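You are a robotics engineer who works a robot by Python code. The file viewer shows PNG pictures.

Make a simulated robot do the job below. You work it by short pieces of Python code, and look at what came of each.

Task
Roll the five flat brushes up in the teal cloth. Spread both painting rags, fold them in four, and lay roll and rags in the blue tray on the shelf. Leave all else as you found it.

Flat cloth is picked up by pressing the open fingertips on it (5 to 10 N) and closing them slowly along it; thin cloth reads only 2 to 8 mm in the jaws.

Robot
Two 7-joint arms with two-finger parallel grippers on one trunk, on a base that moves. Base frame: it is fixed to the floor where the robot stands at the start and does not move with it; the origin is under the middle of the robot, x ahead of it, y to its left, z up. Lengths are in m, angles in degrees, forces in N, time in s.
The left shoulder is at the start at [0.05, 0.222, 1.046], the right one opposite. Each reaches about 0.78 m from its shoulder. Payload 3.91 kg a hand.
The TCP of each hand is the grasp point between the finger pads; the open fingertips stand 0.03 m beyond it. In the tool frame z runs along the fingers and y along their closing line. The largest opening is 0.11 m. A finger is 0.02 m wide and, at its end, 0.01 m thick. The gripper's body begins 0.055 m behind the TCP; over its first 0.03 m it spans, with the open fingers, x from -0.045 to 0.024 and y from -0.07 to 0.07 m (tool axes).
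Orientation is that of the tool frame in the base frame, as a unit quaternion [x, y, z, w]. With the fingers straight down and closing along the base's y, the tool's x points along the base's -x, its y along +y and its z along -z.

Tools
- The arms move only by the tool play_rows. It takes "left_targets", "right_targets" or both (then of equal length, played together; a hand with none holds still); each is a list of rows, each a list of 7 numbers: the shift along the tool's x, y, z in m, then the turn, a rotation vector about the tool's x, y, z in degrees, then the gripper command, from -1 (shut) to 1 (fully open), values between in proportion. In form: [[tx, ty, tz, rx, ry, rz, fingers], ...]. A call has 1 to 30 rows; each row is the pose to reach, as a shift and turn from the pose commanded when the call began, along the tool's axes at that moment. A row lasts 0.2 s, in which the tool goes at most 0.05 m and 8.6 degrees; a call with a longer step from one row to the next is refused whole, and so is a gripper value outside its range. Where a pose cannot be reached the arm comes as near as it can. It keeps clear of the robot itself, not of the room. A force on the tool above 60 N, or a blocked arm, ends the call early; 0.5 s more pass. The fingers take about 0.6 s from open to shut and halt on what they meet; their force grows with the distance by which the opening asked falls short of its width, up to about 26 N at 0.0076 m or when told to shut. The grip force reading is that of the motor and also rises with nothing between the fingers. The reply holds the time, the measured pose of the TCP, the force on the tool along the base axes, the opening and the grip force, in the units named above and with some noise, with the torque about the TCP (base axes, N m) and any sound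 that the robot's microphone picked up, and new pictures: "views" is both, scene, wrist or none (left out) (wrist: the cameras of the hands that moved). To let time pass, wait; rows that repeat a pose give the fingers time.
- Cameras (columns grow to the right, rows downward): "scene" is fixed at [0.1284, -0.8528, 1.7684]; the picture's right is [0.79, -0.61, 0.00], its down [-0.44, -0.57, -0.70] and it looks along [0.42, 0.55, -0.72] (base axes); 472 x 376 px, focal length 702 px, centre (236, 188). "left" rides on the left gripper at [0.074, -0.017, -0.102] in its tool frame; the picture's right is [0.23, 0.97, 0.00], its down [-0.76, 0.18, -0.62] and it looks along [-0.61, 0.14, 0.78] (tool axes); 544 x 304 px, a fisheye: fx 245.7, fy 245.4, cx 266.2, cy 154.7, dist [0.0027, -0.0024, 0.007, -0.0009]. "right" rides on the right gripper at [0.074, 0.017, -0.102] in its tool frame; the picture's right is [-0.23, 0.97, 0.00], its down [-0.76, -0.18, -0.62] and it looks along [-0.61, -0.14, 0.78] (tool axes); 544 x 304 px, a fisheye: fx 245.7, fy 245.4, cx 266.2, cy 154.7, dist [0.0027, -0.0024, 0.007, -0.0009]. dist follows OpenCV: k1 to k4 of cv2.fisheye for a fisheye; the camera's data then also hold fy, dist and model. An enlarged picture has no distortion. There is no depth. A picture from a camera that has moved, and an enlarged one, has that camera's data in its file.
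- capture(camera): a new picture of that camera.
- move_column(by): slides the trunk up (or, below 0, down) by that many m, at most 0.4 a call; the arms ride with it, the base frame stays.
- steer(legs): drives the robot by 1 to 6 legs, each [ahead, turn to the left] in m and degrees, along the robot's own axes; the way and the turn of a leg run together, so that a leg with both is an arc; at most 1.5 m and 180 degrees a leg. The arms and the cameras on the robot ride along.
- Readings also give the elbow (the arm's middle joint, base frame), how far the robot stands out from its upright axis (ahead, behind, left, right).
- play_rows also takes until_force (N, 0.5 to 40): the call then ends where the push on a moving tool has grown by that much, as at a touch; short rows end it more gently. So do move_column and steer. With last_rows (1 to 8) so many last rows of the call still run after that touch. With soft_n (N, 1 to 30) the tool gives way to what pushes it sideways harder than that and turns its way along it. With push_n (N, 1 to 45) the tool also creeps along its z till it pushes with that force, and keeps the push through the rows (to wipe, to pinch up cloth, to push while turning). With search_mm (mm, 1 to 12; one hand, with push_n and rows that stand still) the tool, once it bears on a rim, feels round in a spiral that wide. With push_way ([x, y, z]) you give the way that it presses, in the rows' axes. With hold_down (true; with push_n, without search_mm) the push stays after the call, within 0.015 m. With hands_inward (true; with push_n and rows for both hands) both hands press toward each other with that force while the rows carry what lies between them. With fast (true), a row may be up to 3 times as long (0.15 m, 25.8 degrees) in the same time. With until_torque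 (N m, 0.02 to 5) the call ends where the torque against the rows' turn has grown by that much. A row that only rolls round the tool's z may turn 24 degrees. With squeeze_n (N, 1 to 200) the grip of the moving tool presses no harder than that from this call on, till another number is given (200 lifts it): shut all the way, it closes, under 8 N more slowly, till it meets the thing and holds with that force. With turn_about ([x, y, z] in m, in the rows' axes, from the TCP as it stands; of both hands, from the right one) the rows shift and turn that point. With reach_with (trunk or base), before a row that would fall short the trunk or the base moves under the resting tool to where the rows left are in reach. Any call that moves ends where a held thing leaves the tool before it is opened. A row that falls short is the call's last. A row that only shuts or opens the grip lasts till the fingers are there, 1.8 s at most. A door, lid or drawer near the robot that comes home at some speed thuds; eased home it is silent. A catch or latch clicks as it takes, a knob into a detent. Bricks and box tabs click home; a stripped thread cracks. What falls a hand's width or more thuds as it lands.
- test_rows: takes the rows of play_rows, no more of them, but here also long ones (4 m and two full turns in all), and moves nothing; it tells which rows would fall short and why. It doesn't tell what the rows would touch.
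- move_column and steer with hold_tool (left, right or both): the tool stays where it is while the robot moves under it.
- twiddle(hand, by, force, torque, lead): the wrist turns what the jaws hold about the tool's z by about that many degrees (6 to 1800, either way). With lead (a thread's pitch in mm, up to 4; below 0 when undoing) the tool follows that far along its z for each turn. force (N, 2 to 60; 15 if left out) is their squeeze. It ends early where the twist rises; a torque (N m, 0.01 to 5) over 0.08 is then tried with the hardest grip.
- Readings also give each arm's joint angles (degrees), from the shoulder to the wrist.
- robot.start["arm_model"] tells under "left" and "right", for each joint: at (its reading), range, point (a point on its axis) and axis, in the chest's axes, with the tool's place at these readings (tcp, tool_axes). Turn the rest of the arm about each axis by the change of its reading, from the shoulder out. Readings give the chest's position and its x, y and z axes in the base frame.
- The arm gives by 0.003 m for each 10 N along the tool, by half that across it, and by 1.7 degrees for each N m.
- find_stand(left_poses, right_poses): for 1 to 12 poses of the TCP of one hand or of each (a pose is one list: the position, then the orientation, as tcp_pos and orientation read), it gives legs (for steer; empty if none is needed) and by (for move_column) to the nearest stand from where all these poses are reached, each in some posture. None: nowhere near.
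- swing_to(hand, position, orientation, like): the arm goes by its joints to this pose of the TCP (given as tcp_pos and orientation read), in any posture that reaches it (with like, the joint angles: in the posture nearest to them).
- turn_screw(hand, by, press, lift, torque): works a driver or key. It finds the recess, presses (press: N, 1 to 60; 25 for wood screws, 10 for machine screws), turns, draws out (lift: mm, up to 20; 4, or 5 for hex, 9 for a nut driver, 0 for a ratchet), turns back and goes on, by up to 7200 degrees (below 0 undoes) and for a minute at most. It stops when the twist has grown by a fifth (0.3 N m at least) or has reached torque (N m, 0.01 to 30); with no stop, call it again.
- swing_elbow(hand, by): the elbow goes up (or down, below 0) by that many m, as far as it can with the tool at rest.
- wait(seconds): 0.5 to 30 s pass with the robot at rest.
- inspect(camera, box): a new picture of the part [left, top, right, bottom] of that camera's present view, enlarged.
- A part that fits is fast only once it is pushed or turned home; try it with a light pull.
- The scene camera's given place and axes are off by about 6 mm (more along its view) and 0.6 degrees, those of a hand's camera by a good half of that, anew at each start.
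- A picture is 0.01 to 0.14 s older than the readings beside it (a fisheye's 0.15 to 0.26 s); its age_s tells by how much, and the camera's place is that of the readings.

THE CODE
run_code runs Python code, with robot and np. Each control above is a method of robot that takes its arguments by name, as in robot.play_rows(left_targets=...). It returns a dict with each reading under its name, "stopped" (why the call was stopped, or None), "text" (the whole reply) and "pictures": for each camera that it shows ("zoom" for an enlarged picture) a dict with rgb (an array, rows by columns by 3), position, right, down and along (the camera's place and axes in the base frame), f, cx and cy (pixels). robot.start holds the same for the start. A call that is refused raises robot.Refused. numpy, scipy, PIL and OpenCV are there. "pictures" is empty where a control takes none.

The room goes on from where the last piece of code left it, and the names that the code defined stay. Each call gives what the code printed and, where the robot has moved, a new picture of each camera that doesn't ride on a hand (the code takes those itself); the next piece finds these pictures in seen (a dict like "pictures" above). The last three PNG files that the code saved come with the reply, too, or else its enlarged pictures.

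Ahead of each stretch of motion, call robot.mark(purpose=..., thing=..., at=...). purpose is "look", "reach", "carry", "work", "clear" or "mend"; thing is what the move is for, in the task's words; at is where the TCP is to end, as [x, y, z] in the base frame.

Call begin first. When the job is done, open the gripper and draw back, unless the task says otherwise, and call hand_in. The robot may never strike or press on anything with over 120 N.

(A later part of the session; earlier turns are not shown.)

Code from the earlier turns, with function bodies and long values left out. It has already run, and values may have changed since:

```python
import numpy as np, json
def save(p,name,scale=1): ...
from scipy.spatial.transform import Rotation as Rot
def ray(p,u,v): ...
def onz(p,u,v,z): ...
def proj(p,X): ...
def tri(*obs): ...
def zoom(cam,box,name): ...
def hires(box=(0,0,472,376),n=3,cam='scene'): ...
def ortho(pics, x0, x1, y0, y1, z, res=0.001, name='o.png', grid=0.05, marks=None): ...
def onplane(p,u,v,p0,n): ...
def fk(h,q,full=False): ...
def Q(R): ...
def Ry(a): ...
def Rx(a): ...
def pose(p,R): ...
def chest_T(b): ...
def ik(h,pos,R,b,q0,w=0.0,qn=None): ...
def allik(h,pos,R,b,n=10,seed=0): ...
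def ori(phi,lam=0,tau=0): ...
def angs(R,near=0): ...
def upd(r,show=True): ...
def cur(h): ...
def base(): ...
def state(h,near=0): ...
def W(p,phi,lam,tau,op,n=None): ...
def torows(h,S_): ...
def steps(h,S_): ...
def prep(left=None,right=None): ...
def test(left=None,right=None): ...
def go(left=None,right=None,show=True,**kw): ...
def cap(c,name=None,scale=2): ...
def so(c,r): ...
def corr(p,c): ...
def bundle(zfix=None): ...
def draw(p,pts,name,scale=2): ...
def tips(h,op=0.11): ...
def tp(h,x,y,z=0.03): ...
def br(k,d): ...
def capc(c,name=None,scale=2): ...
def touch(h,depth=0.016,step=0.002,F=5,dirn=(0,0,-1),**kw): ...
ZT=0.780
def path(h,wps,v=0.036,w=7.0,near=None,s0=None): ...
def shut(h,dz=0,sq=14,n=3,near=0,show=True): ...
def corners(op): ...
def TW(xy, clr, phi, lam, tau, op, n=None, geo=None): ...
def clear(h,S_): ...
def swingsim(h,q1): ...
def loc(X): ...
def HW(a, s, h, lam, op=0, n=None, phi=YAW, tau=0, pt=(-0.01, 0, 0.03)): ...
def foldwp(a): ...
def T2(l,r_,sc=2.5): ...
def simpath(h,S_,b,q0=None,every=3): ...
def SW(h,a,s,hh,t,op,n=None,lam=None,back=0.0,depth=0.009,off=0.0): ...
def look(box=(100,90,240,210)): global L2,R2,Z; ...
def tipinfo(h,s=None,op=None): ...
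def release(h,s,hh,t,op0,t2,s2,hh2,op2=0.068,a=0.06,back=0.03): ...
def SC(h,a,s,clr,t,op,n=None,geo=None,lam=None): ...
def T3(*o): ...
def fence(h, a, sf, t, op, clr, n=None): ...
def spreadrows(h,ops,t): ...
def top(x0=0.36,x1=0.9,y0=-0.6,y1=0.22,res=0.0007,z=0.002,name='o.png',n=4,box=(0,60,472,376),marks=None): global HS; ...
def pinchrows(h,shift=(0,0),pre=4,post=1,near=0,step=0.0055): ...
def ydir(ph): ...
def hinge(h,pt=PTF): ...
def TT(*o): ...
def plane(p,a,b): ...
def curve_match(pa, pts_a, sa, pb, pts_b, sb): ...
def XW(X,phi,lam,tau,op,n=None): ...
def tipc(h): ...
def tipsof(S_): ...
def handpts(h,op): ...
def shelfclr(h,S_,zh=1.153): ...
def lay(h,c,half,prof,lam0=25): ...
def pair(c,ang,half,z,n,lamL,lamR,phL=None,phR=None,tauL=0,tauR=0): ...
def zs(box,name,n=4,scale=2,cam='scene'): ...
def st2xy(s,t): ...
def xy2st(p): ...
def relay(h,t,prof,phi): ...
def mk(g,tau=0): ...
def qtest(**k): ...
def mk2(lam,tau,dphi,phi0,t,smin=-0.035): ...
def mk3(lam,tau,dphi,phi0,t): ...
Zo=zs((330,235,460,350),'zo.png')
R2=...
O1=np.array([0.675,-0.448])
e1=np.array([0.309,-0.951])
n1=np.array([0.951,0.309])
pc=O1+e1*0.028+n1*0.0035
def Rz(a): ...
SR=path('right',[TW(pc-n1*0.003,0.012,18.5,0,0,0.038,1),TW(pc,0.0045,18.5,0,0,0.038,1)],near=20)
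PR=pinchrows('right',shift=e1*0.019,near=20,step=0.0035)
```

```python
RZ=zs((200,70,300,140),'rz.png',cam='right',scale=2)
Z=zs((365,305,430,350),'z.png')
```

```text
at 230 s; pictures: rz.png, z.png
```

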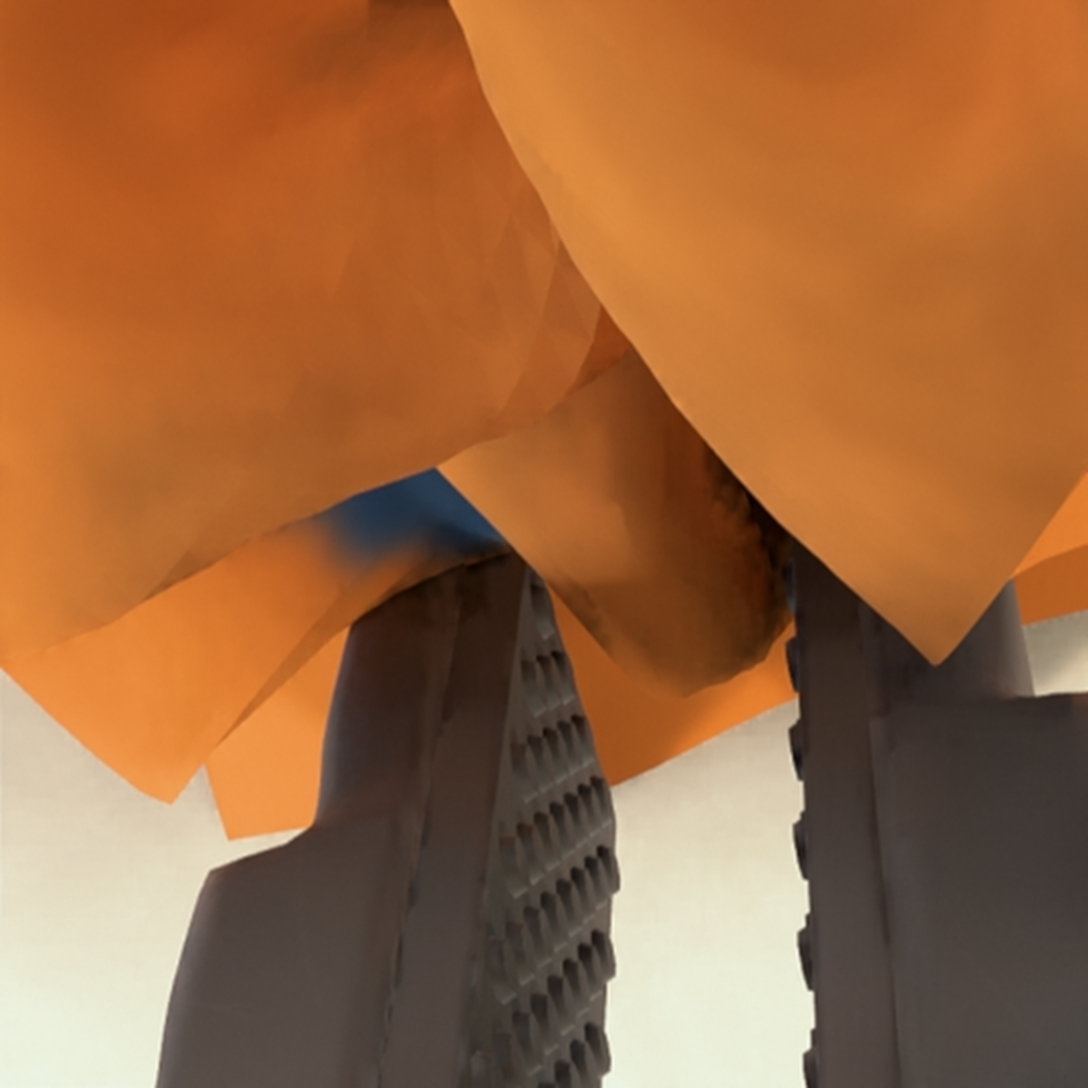

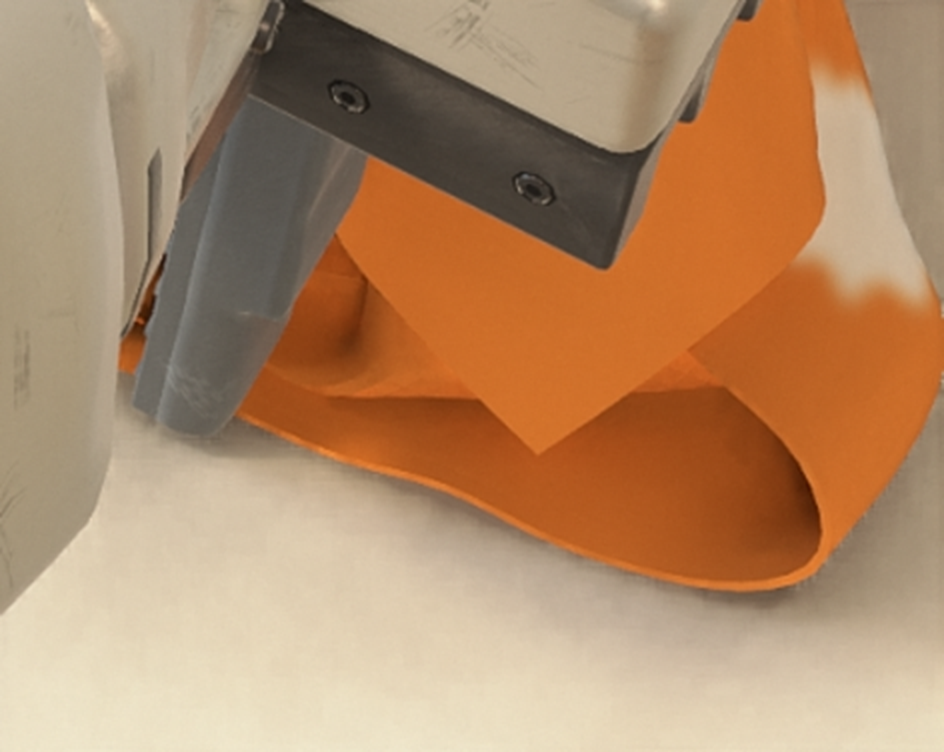

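```python
r=go(right=PR[-2:],push_n=8,squeeze_n=14)
wr=[XW((0.675,-0.47,0.83),16,2,0,0),XW((0.60,-0.41,0.96),8,12,0,0),XW((0.55,-0.34,1.09),0,22,0,0)]
SR=path('right',wr,near=20)
wl=[XW((0.62,0.01,0.87),-4.5,8,-12,0.04),XW((0.53,-0.08,0.95),-4.5,20,-35,0.04)]
SL=path('left',wl)
print(len(SL),len(SR))
```

```text
left [0.6843 0.0479 0.8452] [-4.6  0.3  0. ] open 0.0401 gf 0.0 F [-0.1, 0.5, -1.6] q [99, 37, -106, 83, -81, 80, 40] el [0.467, 0.233, 1.08]
right [ 0.6924 -0.4914  0.8125] [18.6  0.5 -0.1] open 0.0029 gf 14.6 F [-1.6, 1.6, 8.1] q [104, 47, -122, 75, -75, 72, 4] el [0.43, -0.58, 1.086]
t 231.6 stopped None chest [0.1681, -0.151, 1.0448] {}
["right joints allow a turn about the tool's z of: [170.0, -170.0]"]
8 12
at 232 s; pictures: scene
```

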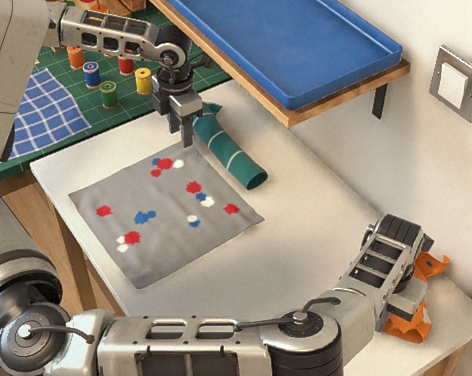

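```python
wr=[XW((0.675,-0.475,0.83),16,2,0,0,3),XW((0.60,-0.42,0.96),8,12,0,0,5),XW((0.55,-0.36,1.09),0,22,0,0,6)]
SR=path('right',wr,near=20)
wl=[XW((0.61,0.01,0.855),-4.5,8,-12,0.04,6),XW((0.53,-0.09,0.95),-4.5,20,-35,0.04,8)]
SL=path('left',wl)
t=qtest(left=SL,right=SR); print(t)
ok='every row' in t and shelfclr('left',SL)>0.012 and shelfclr('right',SR)>0.012 and len(SL)==len(SR)
if ok:
    robot.mark(purpose='carry',thing='orange painting rag, lifted to hang open',at=[float(v) for v in SR[-1][:3]])
    r=go(left=SL,right=SR)
    L2=capc('left','l.png',2); R2=capc('right','r.png',2)
```

```text
every row is in reach
left hand-shelf 0.021
right hand-shelf 0.083
left [ 0.5213 -0.0737  0.9734] [ -4.5  20.  -35. ] open 0.0401 gf 0.1 F [1.2, 0.0, -2.8] q [107, 58, -90, 136, -86, 56, 84] el [0.388, 0.311, 1.0961]
right [ 0.5421 -0.3602  1.1144] [-0.1 21.  -0.1] open 0.0029 gf 13.5 F [-1.3, -0.9, -1.4] q [147, 52, -105, 113, -65, 94, 59] el [0.331, -0.596, 1.208]
t 234.9 stopped None chest [0.1688, -0.1514, 1.0451] {}
["left joints allow a turn about the tool's z of: [250.0, -90.0]", "right joints allow a turn about the tool's z of: [120.0, -230.0]"]
at 235 s; pictures: scene, l.png, r.png
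```

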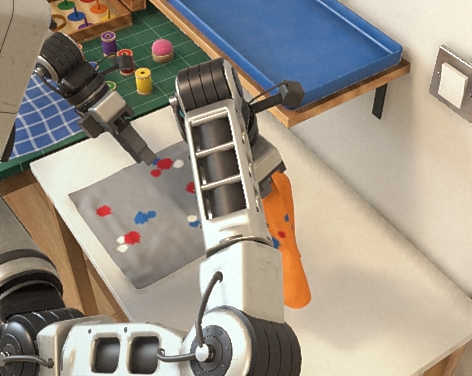

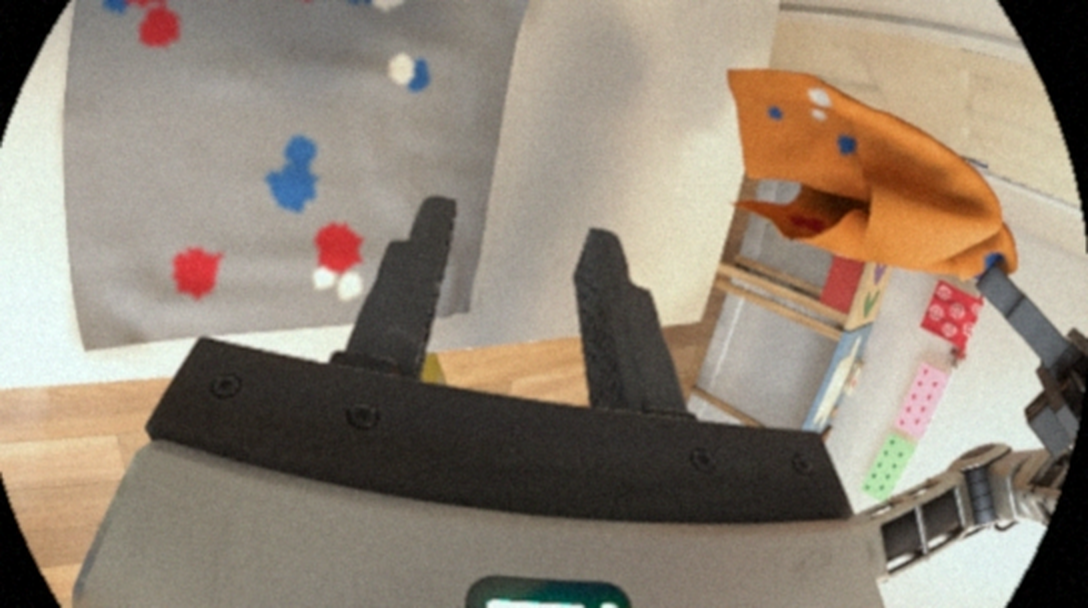

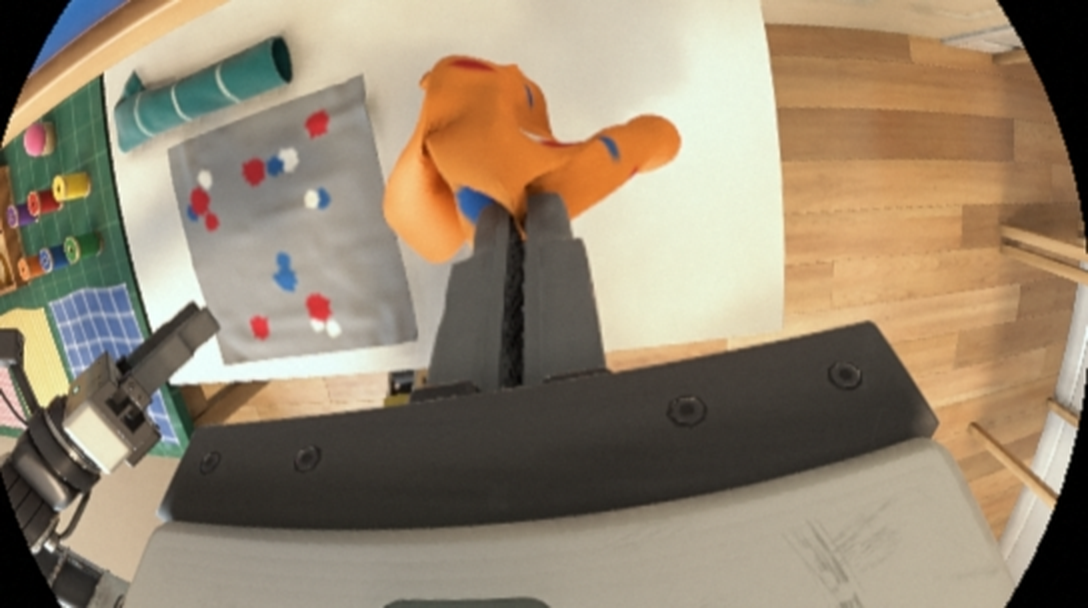

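```python
LZ=zs((340,10,530,160),'lz.png',cam='left')
Z=zs((220,150,340,320),'z.png')
RZ=zs((180,10,360,140),'rz.png',cam='right')
print(LZ['position'],RZ['position'],LZ['rgb'].shape,Z['rgb'].shape,RZ['rgb'].shape)
```

```text
[0.5639 0.0047 1.0657] [ 0.5716 -0.3764  1.2302] (544, 544, 3) (376, 472, 3) (544, 544, 3)
at 237 s; pictures: lz.png, z.png, rz.png
```

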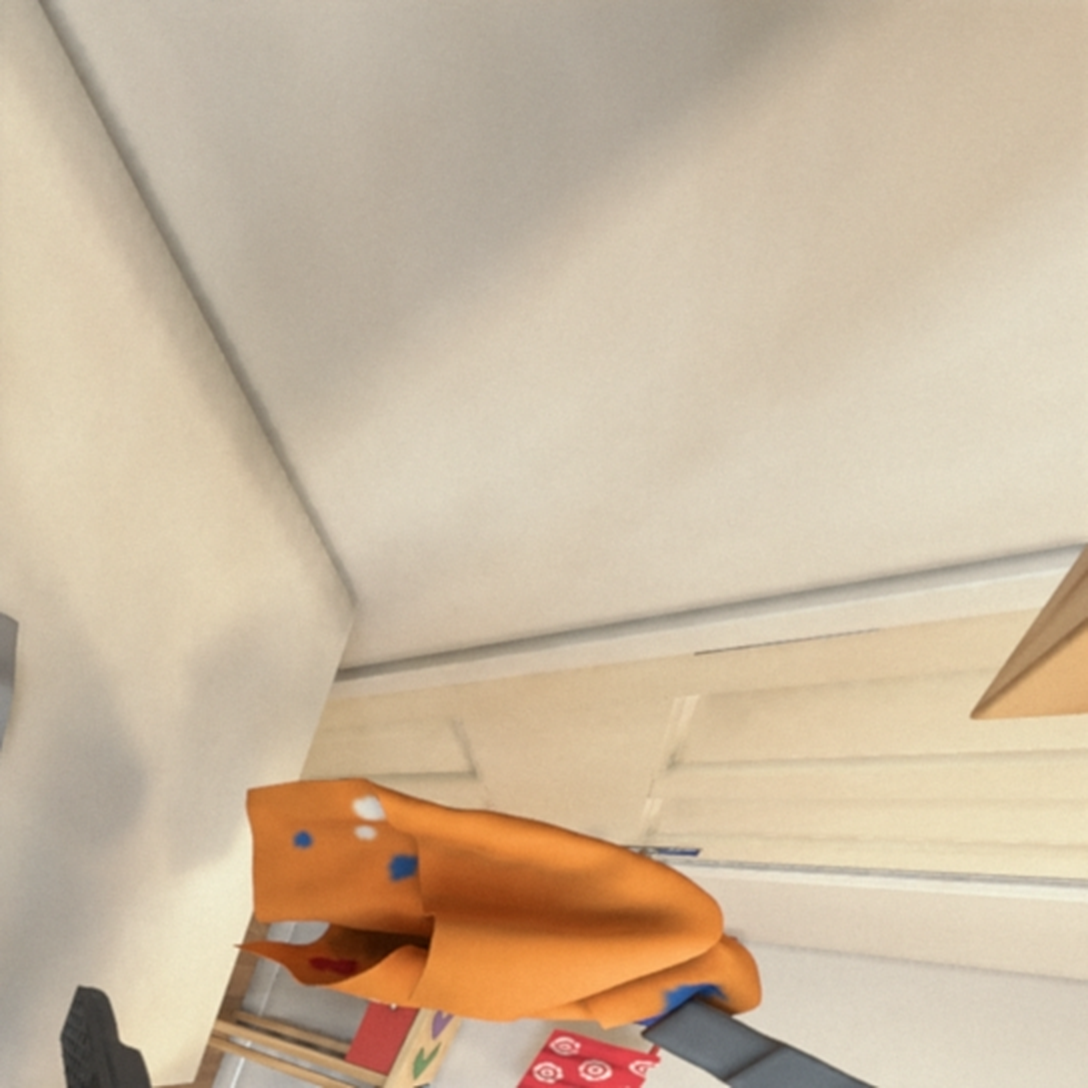

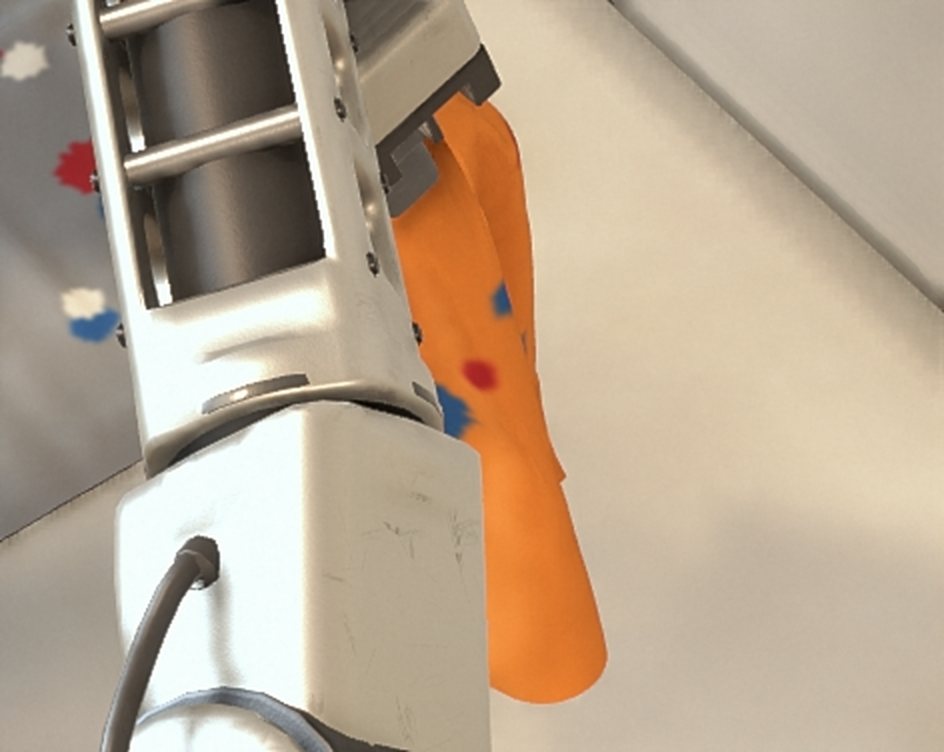

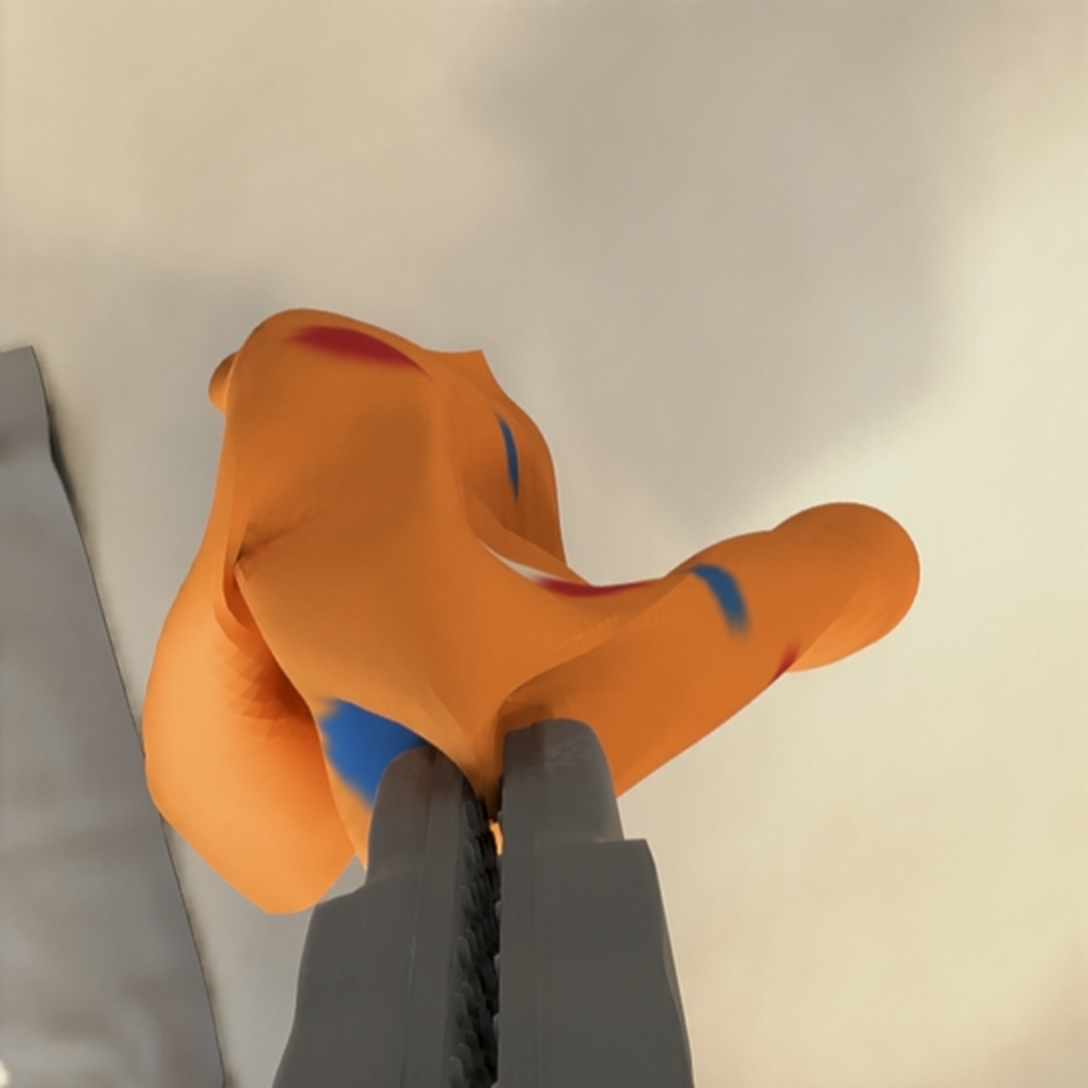

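```python
print(TT((LZ,247,790,2),(Z,565,477,2),(RZ,481,350,2)))
print(TT((LZ,247,790,2),(RZ,481,350,2)))
LZ2=zs((355,30,445,125),'lz.png',cam='left',n=6)
RZ2=zs((235,25,285,75),'rz.png',cam='right')
Z2=zs((270,215,330,275),'z.png')
```

```text
(array([ 0.6451, -0.3531,  0.8589]), [0.0015, 0.0013, 0.0013])
(array([ 0.6444, -0.3521,  0.8595]), [0.0011, 0.0011])
at 237 s; pictures: lz.png, rz.png, z.png
```

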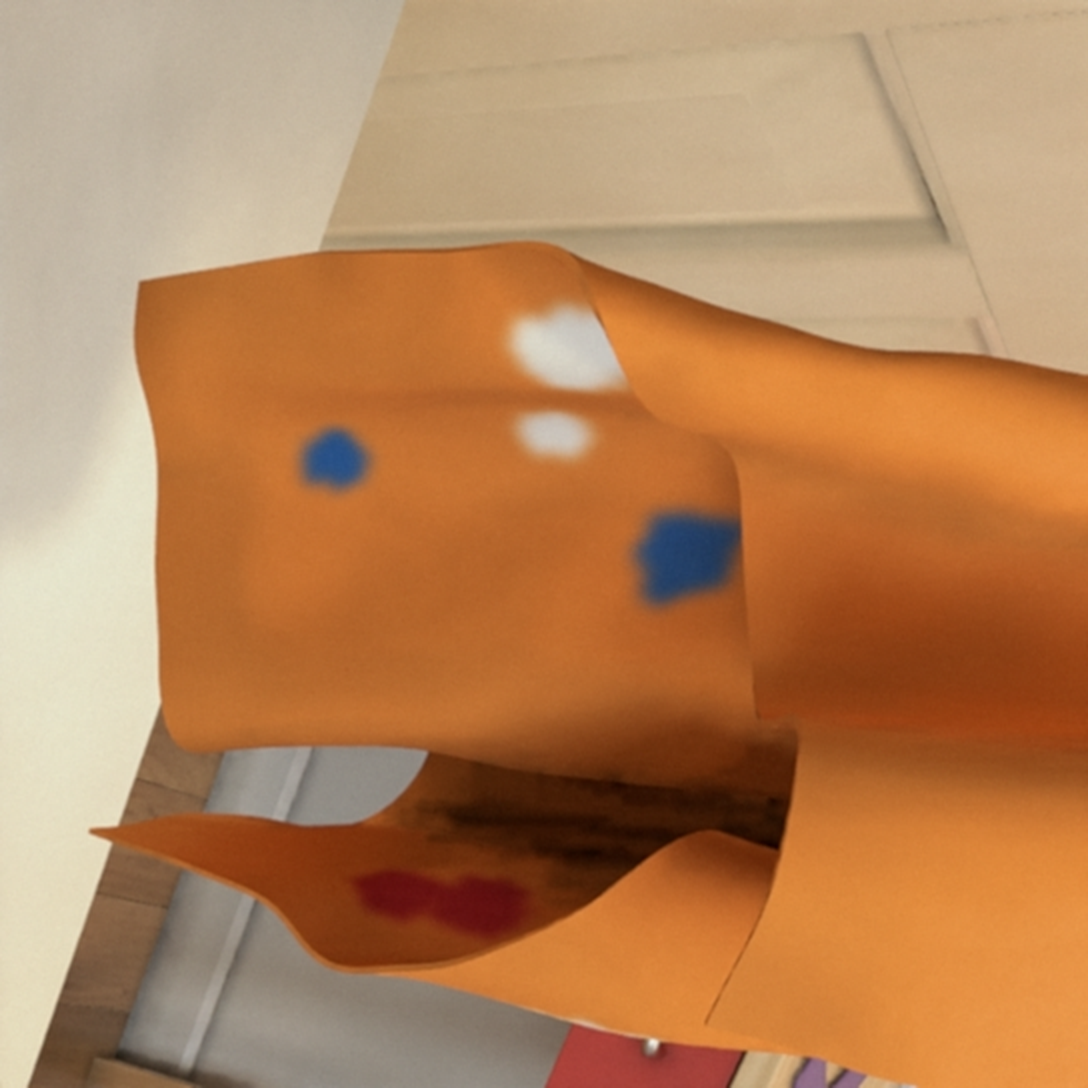

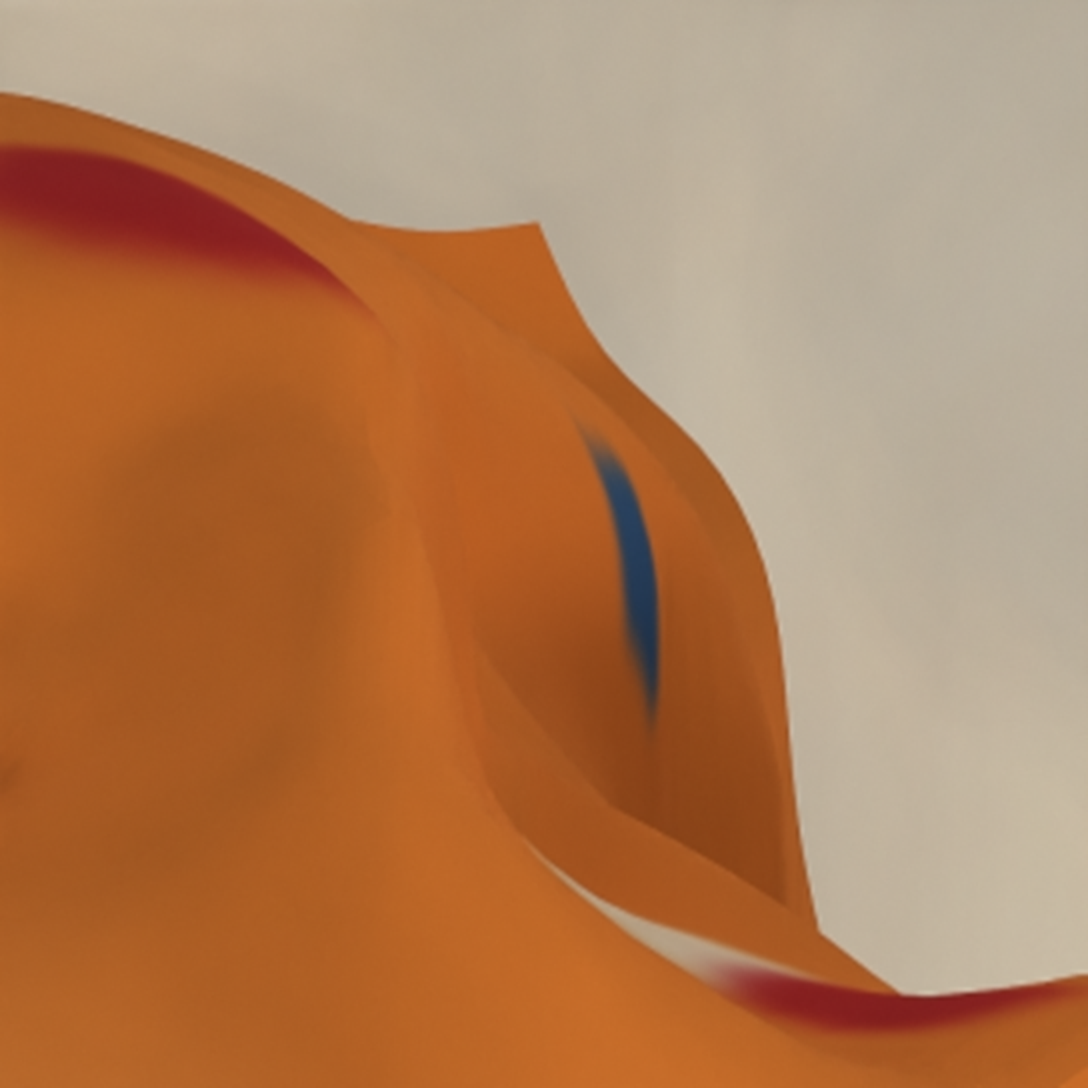

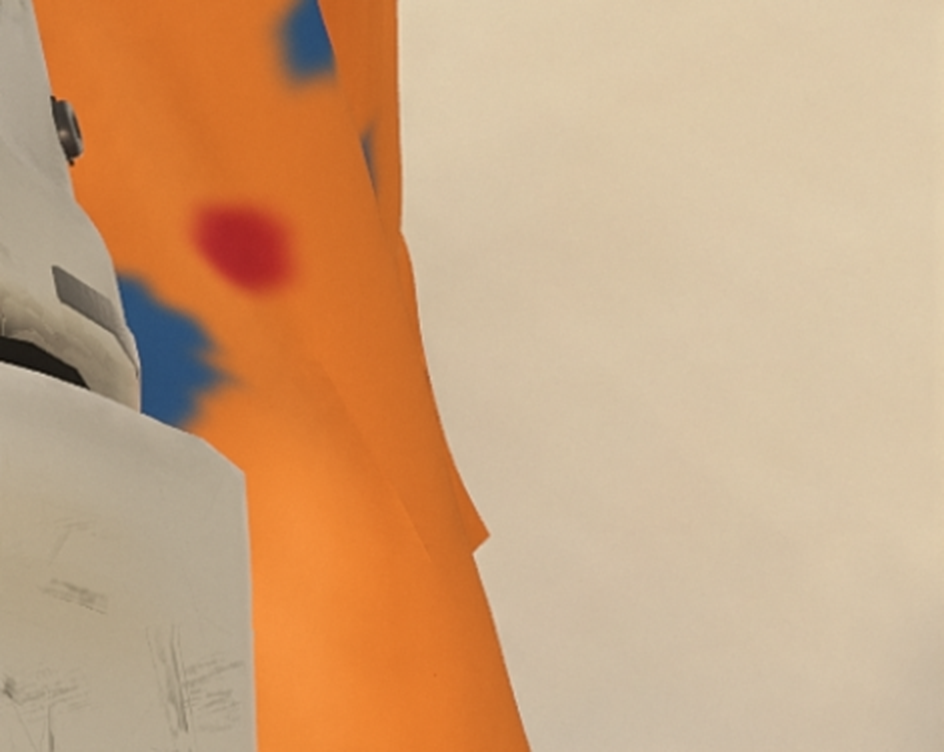

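```python
print(TT((LZ2,140,281,2),(RZ2,539,222,2)))
curve_match(RZ2,[(539,222),(490,229),(440,232),(395,228),(352,220)],2,LZ2,[(140,281),(230,266),(320,251),(430,248),(540,241),(580,262)],2)
curve_match(RZ2,[(539,222),(560,275),(585,325),(640,390),(700,450),(745,520),(770,590),(790,750),(818,930)],2,LZ2,[(140,281),(135,345),(150,400),(157,460),(156,560),(160,700),(175,745)],2)
print(TT((LZ2,690,555,2),(RZ2,630,560,2)))
```

```text
(array([ 0.6449, -0.3523,  0.8594]), [0.0008, 0.0008])
(539, 222) (array([ 0.6448, -0.3525,  0.8636]), [0.0, 0.0]) [163. 277.]
(490, 229) (array([ 0.6443, -0.3488,  0.8682]), [0.0, 0.0]) [176. 275.]
(440, 232) (array([ 0.644 , -0.3453,  0.8736]), [0.0, 0.0]) [194. 272.]
(395, 228) (array([ 0.6439, -0.3424,  0.8792]), [0.0, 0.0]) [217. 268.]
(352, 220) (array([ 0.6439, -0.3399,  0.8854]), [0.0, 0.0]) [244. 264.]
(539, 222) (array([ 0.6449, -0.3523,  0.8594]), [0.0008, 0.0008]) [140. 281.]
(560, 275) (array([ 0.6415, -0.353 ,  0.8596]), [0.0, 0.0]) [139. 298.]
(585, 325) (array([ 0.6374, -0.3542,  0.8599]), [0.0001, 0.0001]) [137. 322.]
(640, 390) (array([ 0.6315, -0.3576,  0.8607]), [0.0, 0.0]) [139. 360.]
(700, 450) (array([ 0.6257, -0.3616,  0.8627]), [0.0, 0.0]) [149. 396.]
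(745, 520) (array([ 0.6194, -0.3642,  0.8646]), [0.0, 0.0]) [154. 433.]
(770, 590) (array([ 0.6136, -0.3652,  0.8667]), [0.0001, 0.0001]) [157. 465.]
(790, 750) (array([ 0.6008, -0.3644,  0.8713]), [0.0, 0.0]) [156. 535.]
(818, 930) (array([ 0.5865, -0.364 ,  0.8767]), [0.0, 0.0]) [157. 612.]
(array([ 0.605 , -0.3604,  0.9644]), [0.0007, 0.0007])
at 237 s; pictures: none, as the robot has not moved
```

```python
P0=tipc('right'); A0=np.array([0.6449,-0.3523,0.8594]); P1=np.array([0.53,-0.36,1.10])
Apred=P1+Rz(72)@(A0-P0); print(P0,Apred)
SR=path('right',[XW(P1,72,21,0,0,15)],near=0)
zf=ori(-88,62,0)[:,2]; print(zf)
SL=path('left',[XW(Apred+[0,0,0.012]-zf*0.06,-88,62,0,0.045,15)])
t=qtest(left=SL,right=SR); print(t)
ok='every row' in t and shelfclr('left',SL)>0.012 and shelfclr('right',SR)>0.012 and len(SL)==len(SR)
if ok:
    robot.mark(purpose='reach',thing='orange painting rag, hanging corner',at=[float(v) for v in Apred+[0,0.01,0.025]])
    r=go(left=SL,right=SR)
```

```text
[ 0.5528 -0.3603  1.0864] [ 0.5509 -0.27    0.873 ]
[ 0.0308 -0.8824 -0.4695]
every row is in reach
left hand-shelf 0.066
right hand-shelf 0.099
left [ 0.548  -0.1899  0.9265] [-87.9  62.2  -0.1] open 0.0432 gf 0.1 F [1.4, -2.5, -2.4] q [84, 42, -89, 118, -74, 29, -25] el [0.454, 0.253, 1.022]
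right [ 0.5262 -0.3702  1.1284] [72.2 21.3 -0.5] open 0.0029 gf 13.6 F [0.6, -2.0, -2.2] q [136, 60, -94, 104, -50, 97, -18] el [0.335, -0.622, 1.164]
t 240.9 stopped None chest [0.1686, -0.1515, 1.046] {}
["left joints allow a turn about the tool's z of: [150.0, -310.0]", "right joints allow a turn about the tool's z of: [200.0, -160.0]"]
at 241 s; pictures: scene
```

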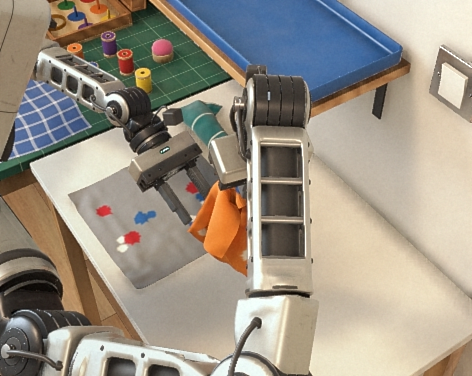

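```python
L2=capc('left','l.png',2); RZ=zs((180,10,360,140),'rz.png',cam='right'); Z=zs((170,150,340,320),'z.png')
print(proj(L2,Apred),proj(RZ,Apred),proj(Z,Apred))
```

```text
[257.7569  91.6078] [239.1695 180.4469] [165.7254 219.1384]
at 242 s; pictures: l.png, rz.png, z.png
```

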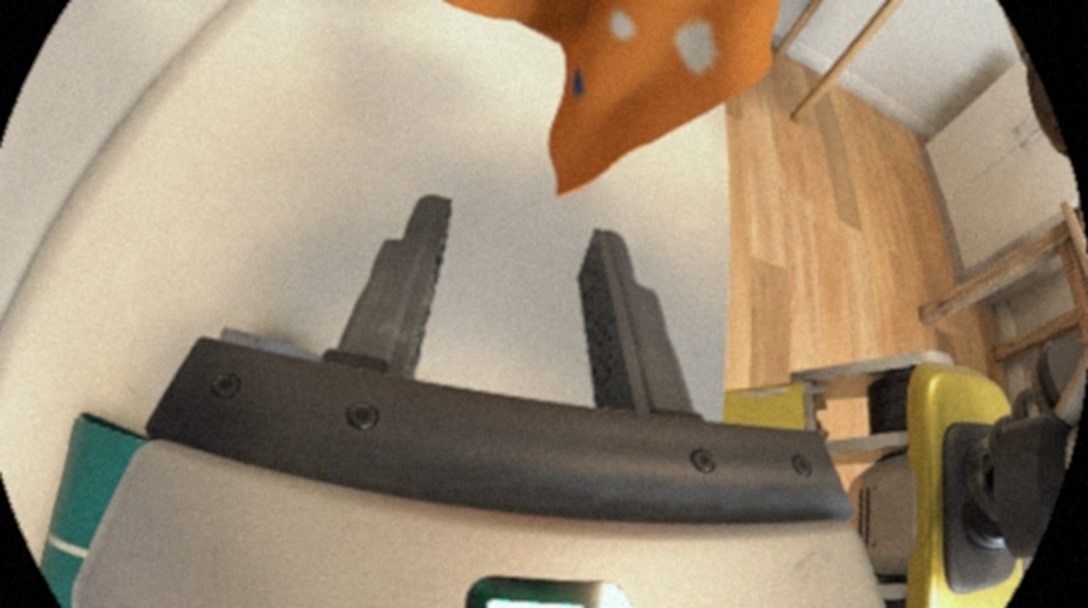

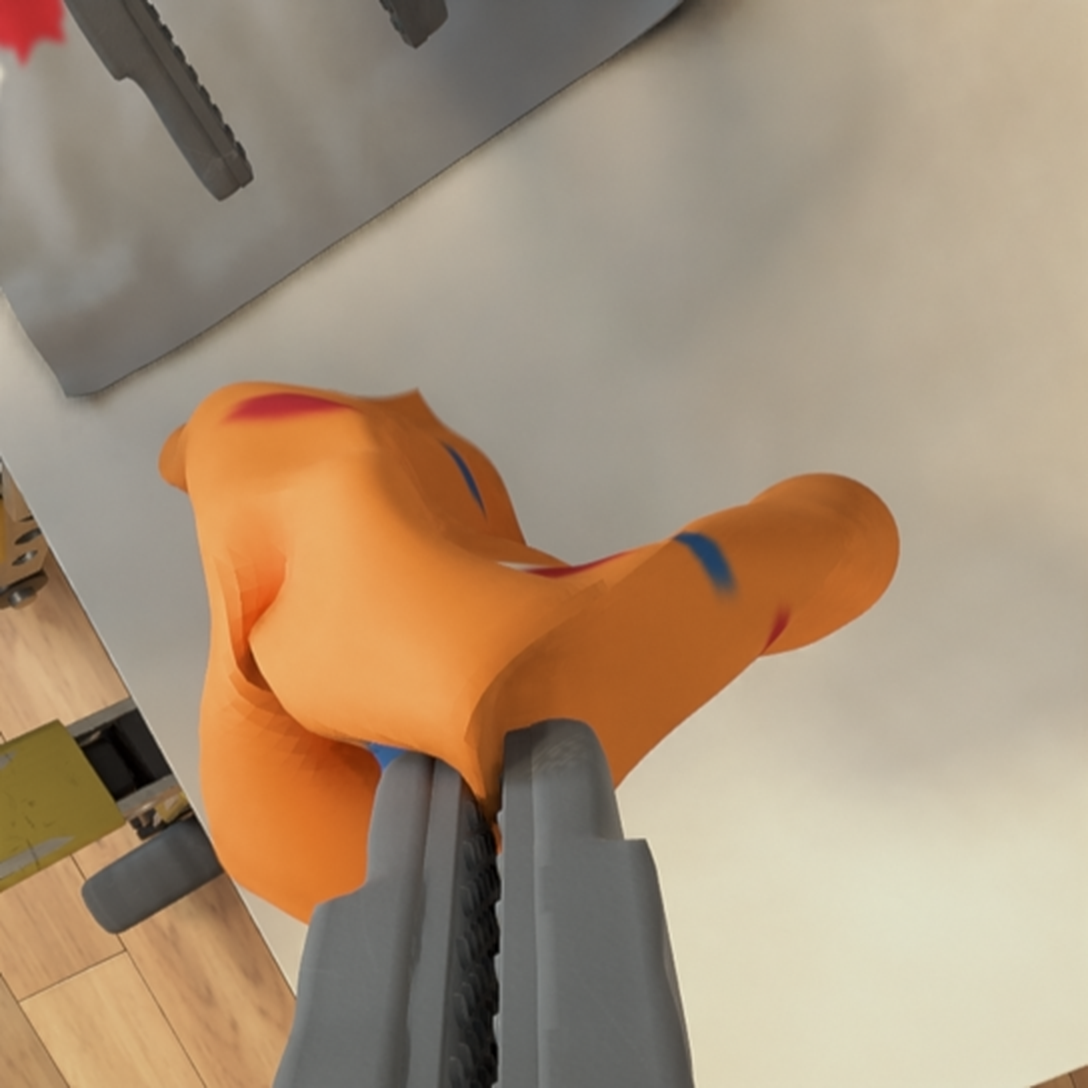

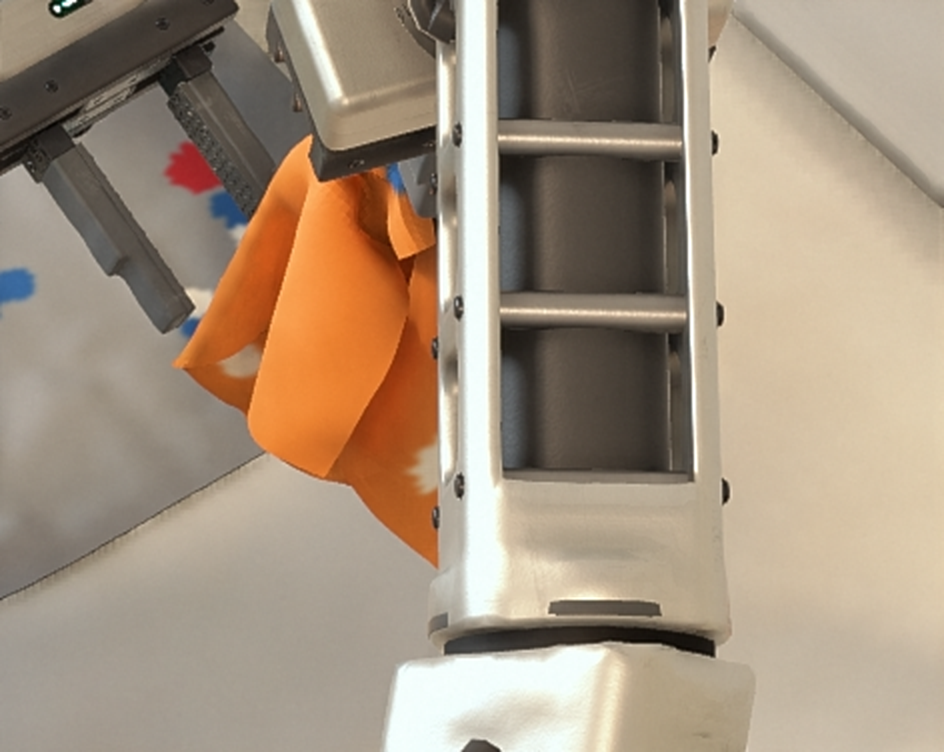

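```python
LZ2=zs((255,40,325,110),'lz.png',cam='left',n=6)
RZ2=zs((225,25,285,85),'rz.png',cam='right')
print(TT((L2,558,195,2),(RZ,416,389,2)))
curve_match(RZ,[(416,389),(400,393),(380,398),(360,398)],2,L2,[(558,195),(590,180),(620,158),(660,135),(725,102)],2)
curve_match(RZ,[(416,389),(425,403),(435,416),(465,437),(495,465),(515,515)],2,L2,[(558,195),(553,170),(550,140),(562,100),(563,55),(540,30)],2)
```

```text
(array([ 0.5324, -0.2675,  0.8752]), [0.0005, 0.0005])
(416, 389) (array([ 0.5324, -0.2675,  0.8752]), [0.0005, 0.0005]) [558. 195.]
(400, 393) (array([ 0.5288, -0.2673,  0.8802]), [0.0, 0.0]) [568. 190.]
(380, 398) (array([ 0.5241, -0.2672,  0.8876]), [0.0, 0.0]) [583. 183.]
(360, 398) (array([ 0.5204, -0.2665,  0.8965]), [0.0, 0.0]) [599. 174.]
(416, 389) (array([ 0.5329, -0.268 ,  0.8772]), [0.0, 0.0]) [557. 191.]
(425, 403) (array([ 0.5331, -0.2717,  0.8751]), [0.0, 0.0]) [556. 187.]
(435, 416) (array([ 0.5337, -0.2756,  0.8739]), [0.0, 0.0]) [555. 182.]
(465, 437) (array([ 0.5383, -0.2854,  0.8802]), [0.0, 0.0]) [551. 154.]
(495, 465) (array([ 0.5425, -0.2997,  0.9094]), [0.0, 0.0]) [562.  84.]
(515, 515) (array([ 0.5406, -0.3109,  0.8977]), [0.0, 0.0]) [562.  89.]
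at 242 s; pictures: lz.png, rz.png
```

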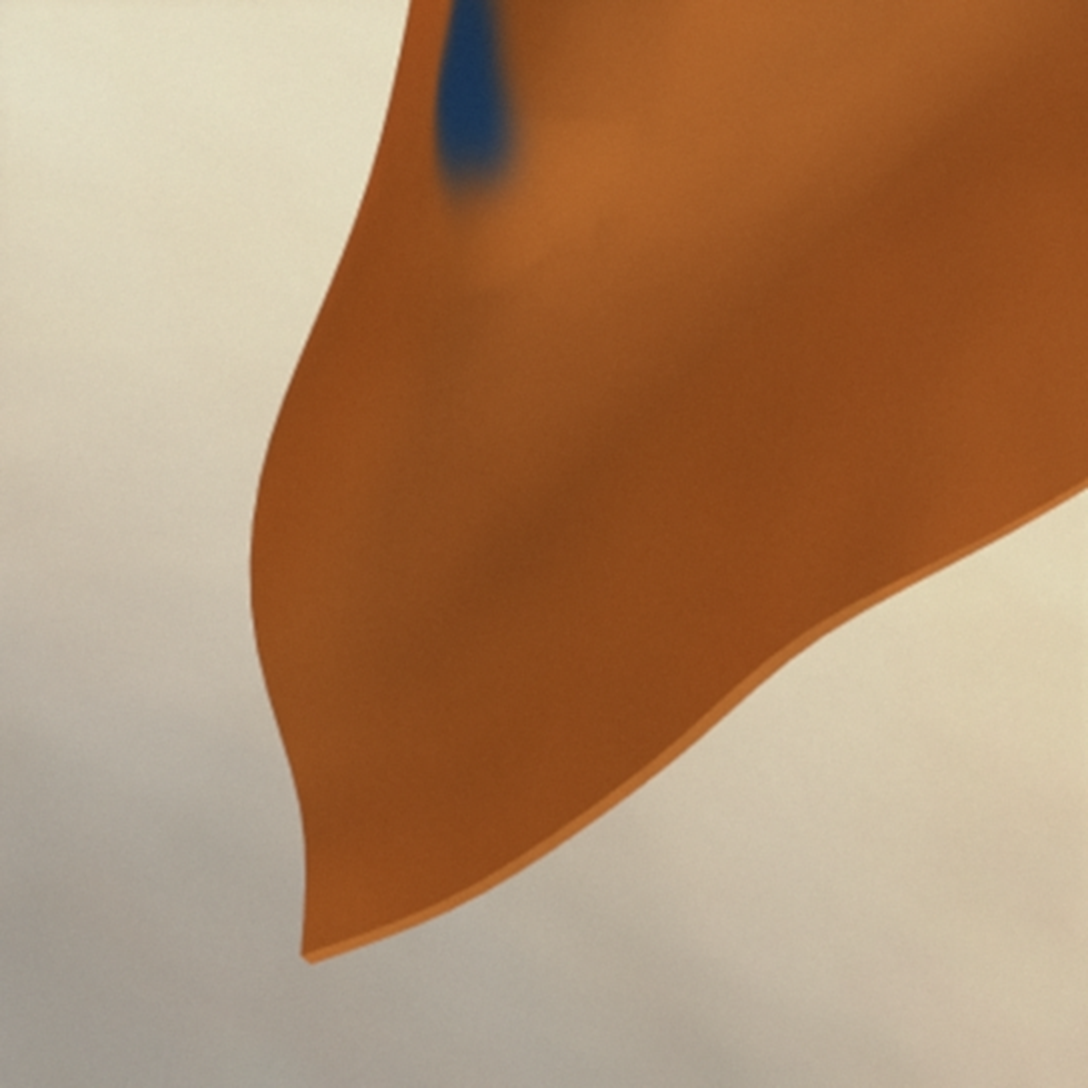

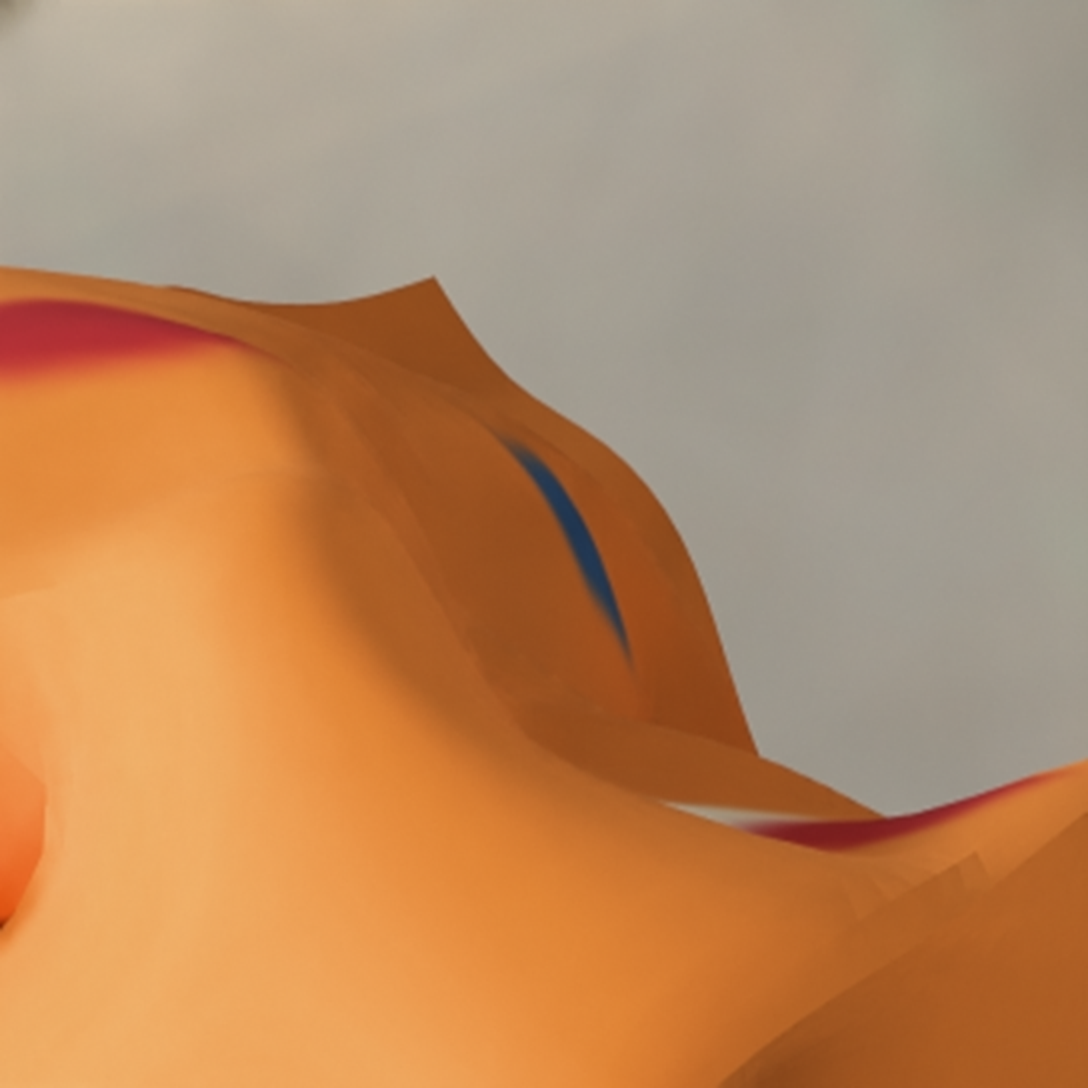

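```python
G=np.array([0.529,-0.290,0.882]); zf=ori(-88,68,0)[:,2]
SL=path('left',[XW(G-zf*0.04,-88,67,0,0.045,2),XW(G,-88,68,0,0.045,3),XW(G,-88,68,0,0.018,1),XW(G,-88,68,0,0.0,1),XW(G,-88,68,0,0.0,2)],near=-90)
t=qtest(left=SL); print(t)
if 'every row' in t:
    r=go(left=SL,squeeze_n=14)
    L2=capc('left','l.png',2); RZ=zs((180,10,360,140),'rz.png',cam='right',scale=1)
```

```text
every row is in reach
left [ 0.5278 -0.2627  0.8927] [-88.1  67.8   0.2] open 0.002 gf 13.6 F [1.3, -2.0, -2.0] q [82, 29, -98, 114, -97, 14, -5] el [0.487, 0.197, 1.007]
right [ 0.5262 -0.3703  1.1281] [72.1 21.2 -0.6] open 0.0029 gf 13.4 F [-1.1, -2.7, -1.9] q [136, 60, -94, 104, -50, 97, -18] el [0.335, -0.622, 1.164]
t 246.0 stopped None chest [0.1687, -0.1514, 1.0461] {}
["left joints allow a turn about the tool's z of: [240.0, -200.0]"]
at 246 s; pictures: scene, l.png, rz.png
```

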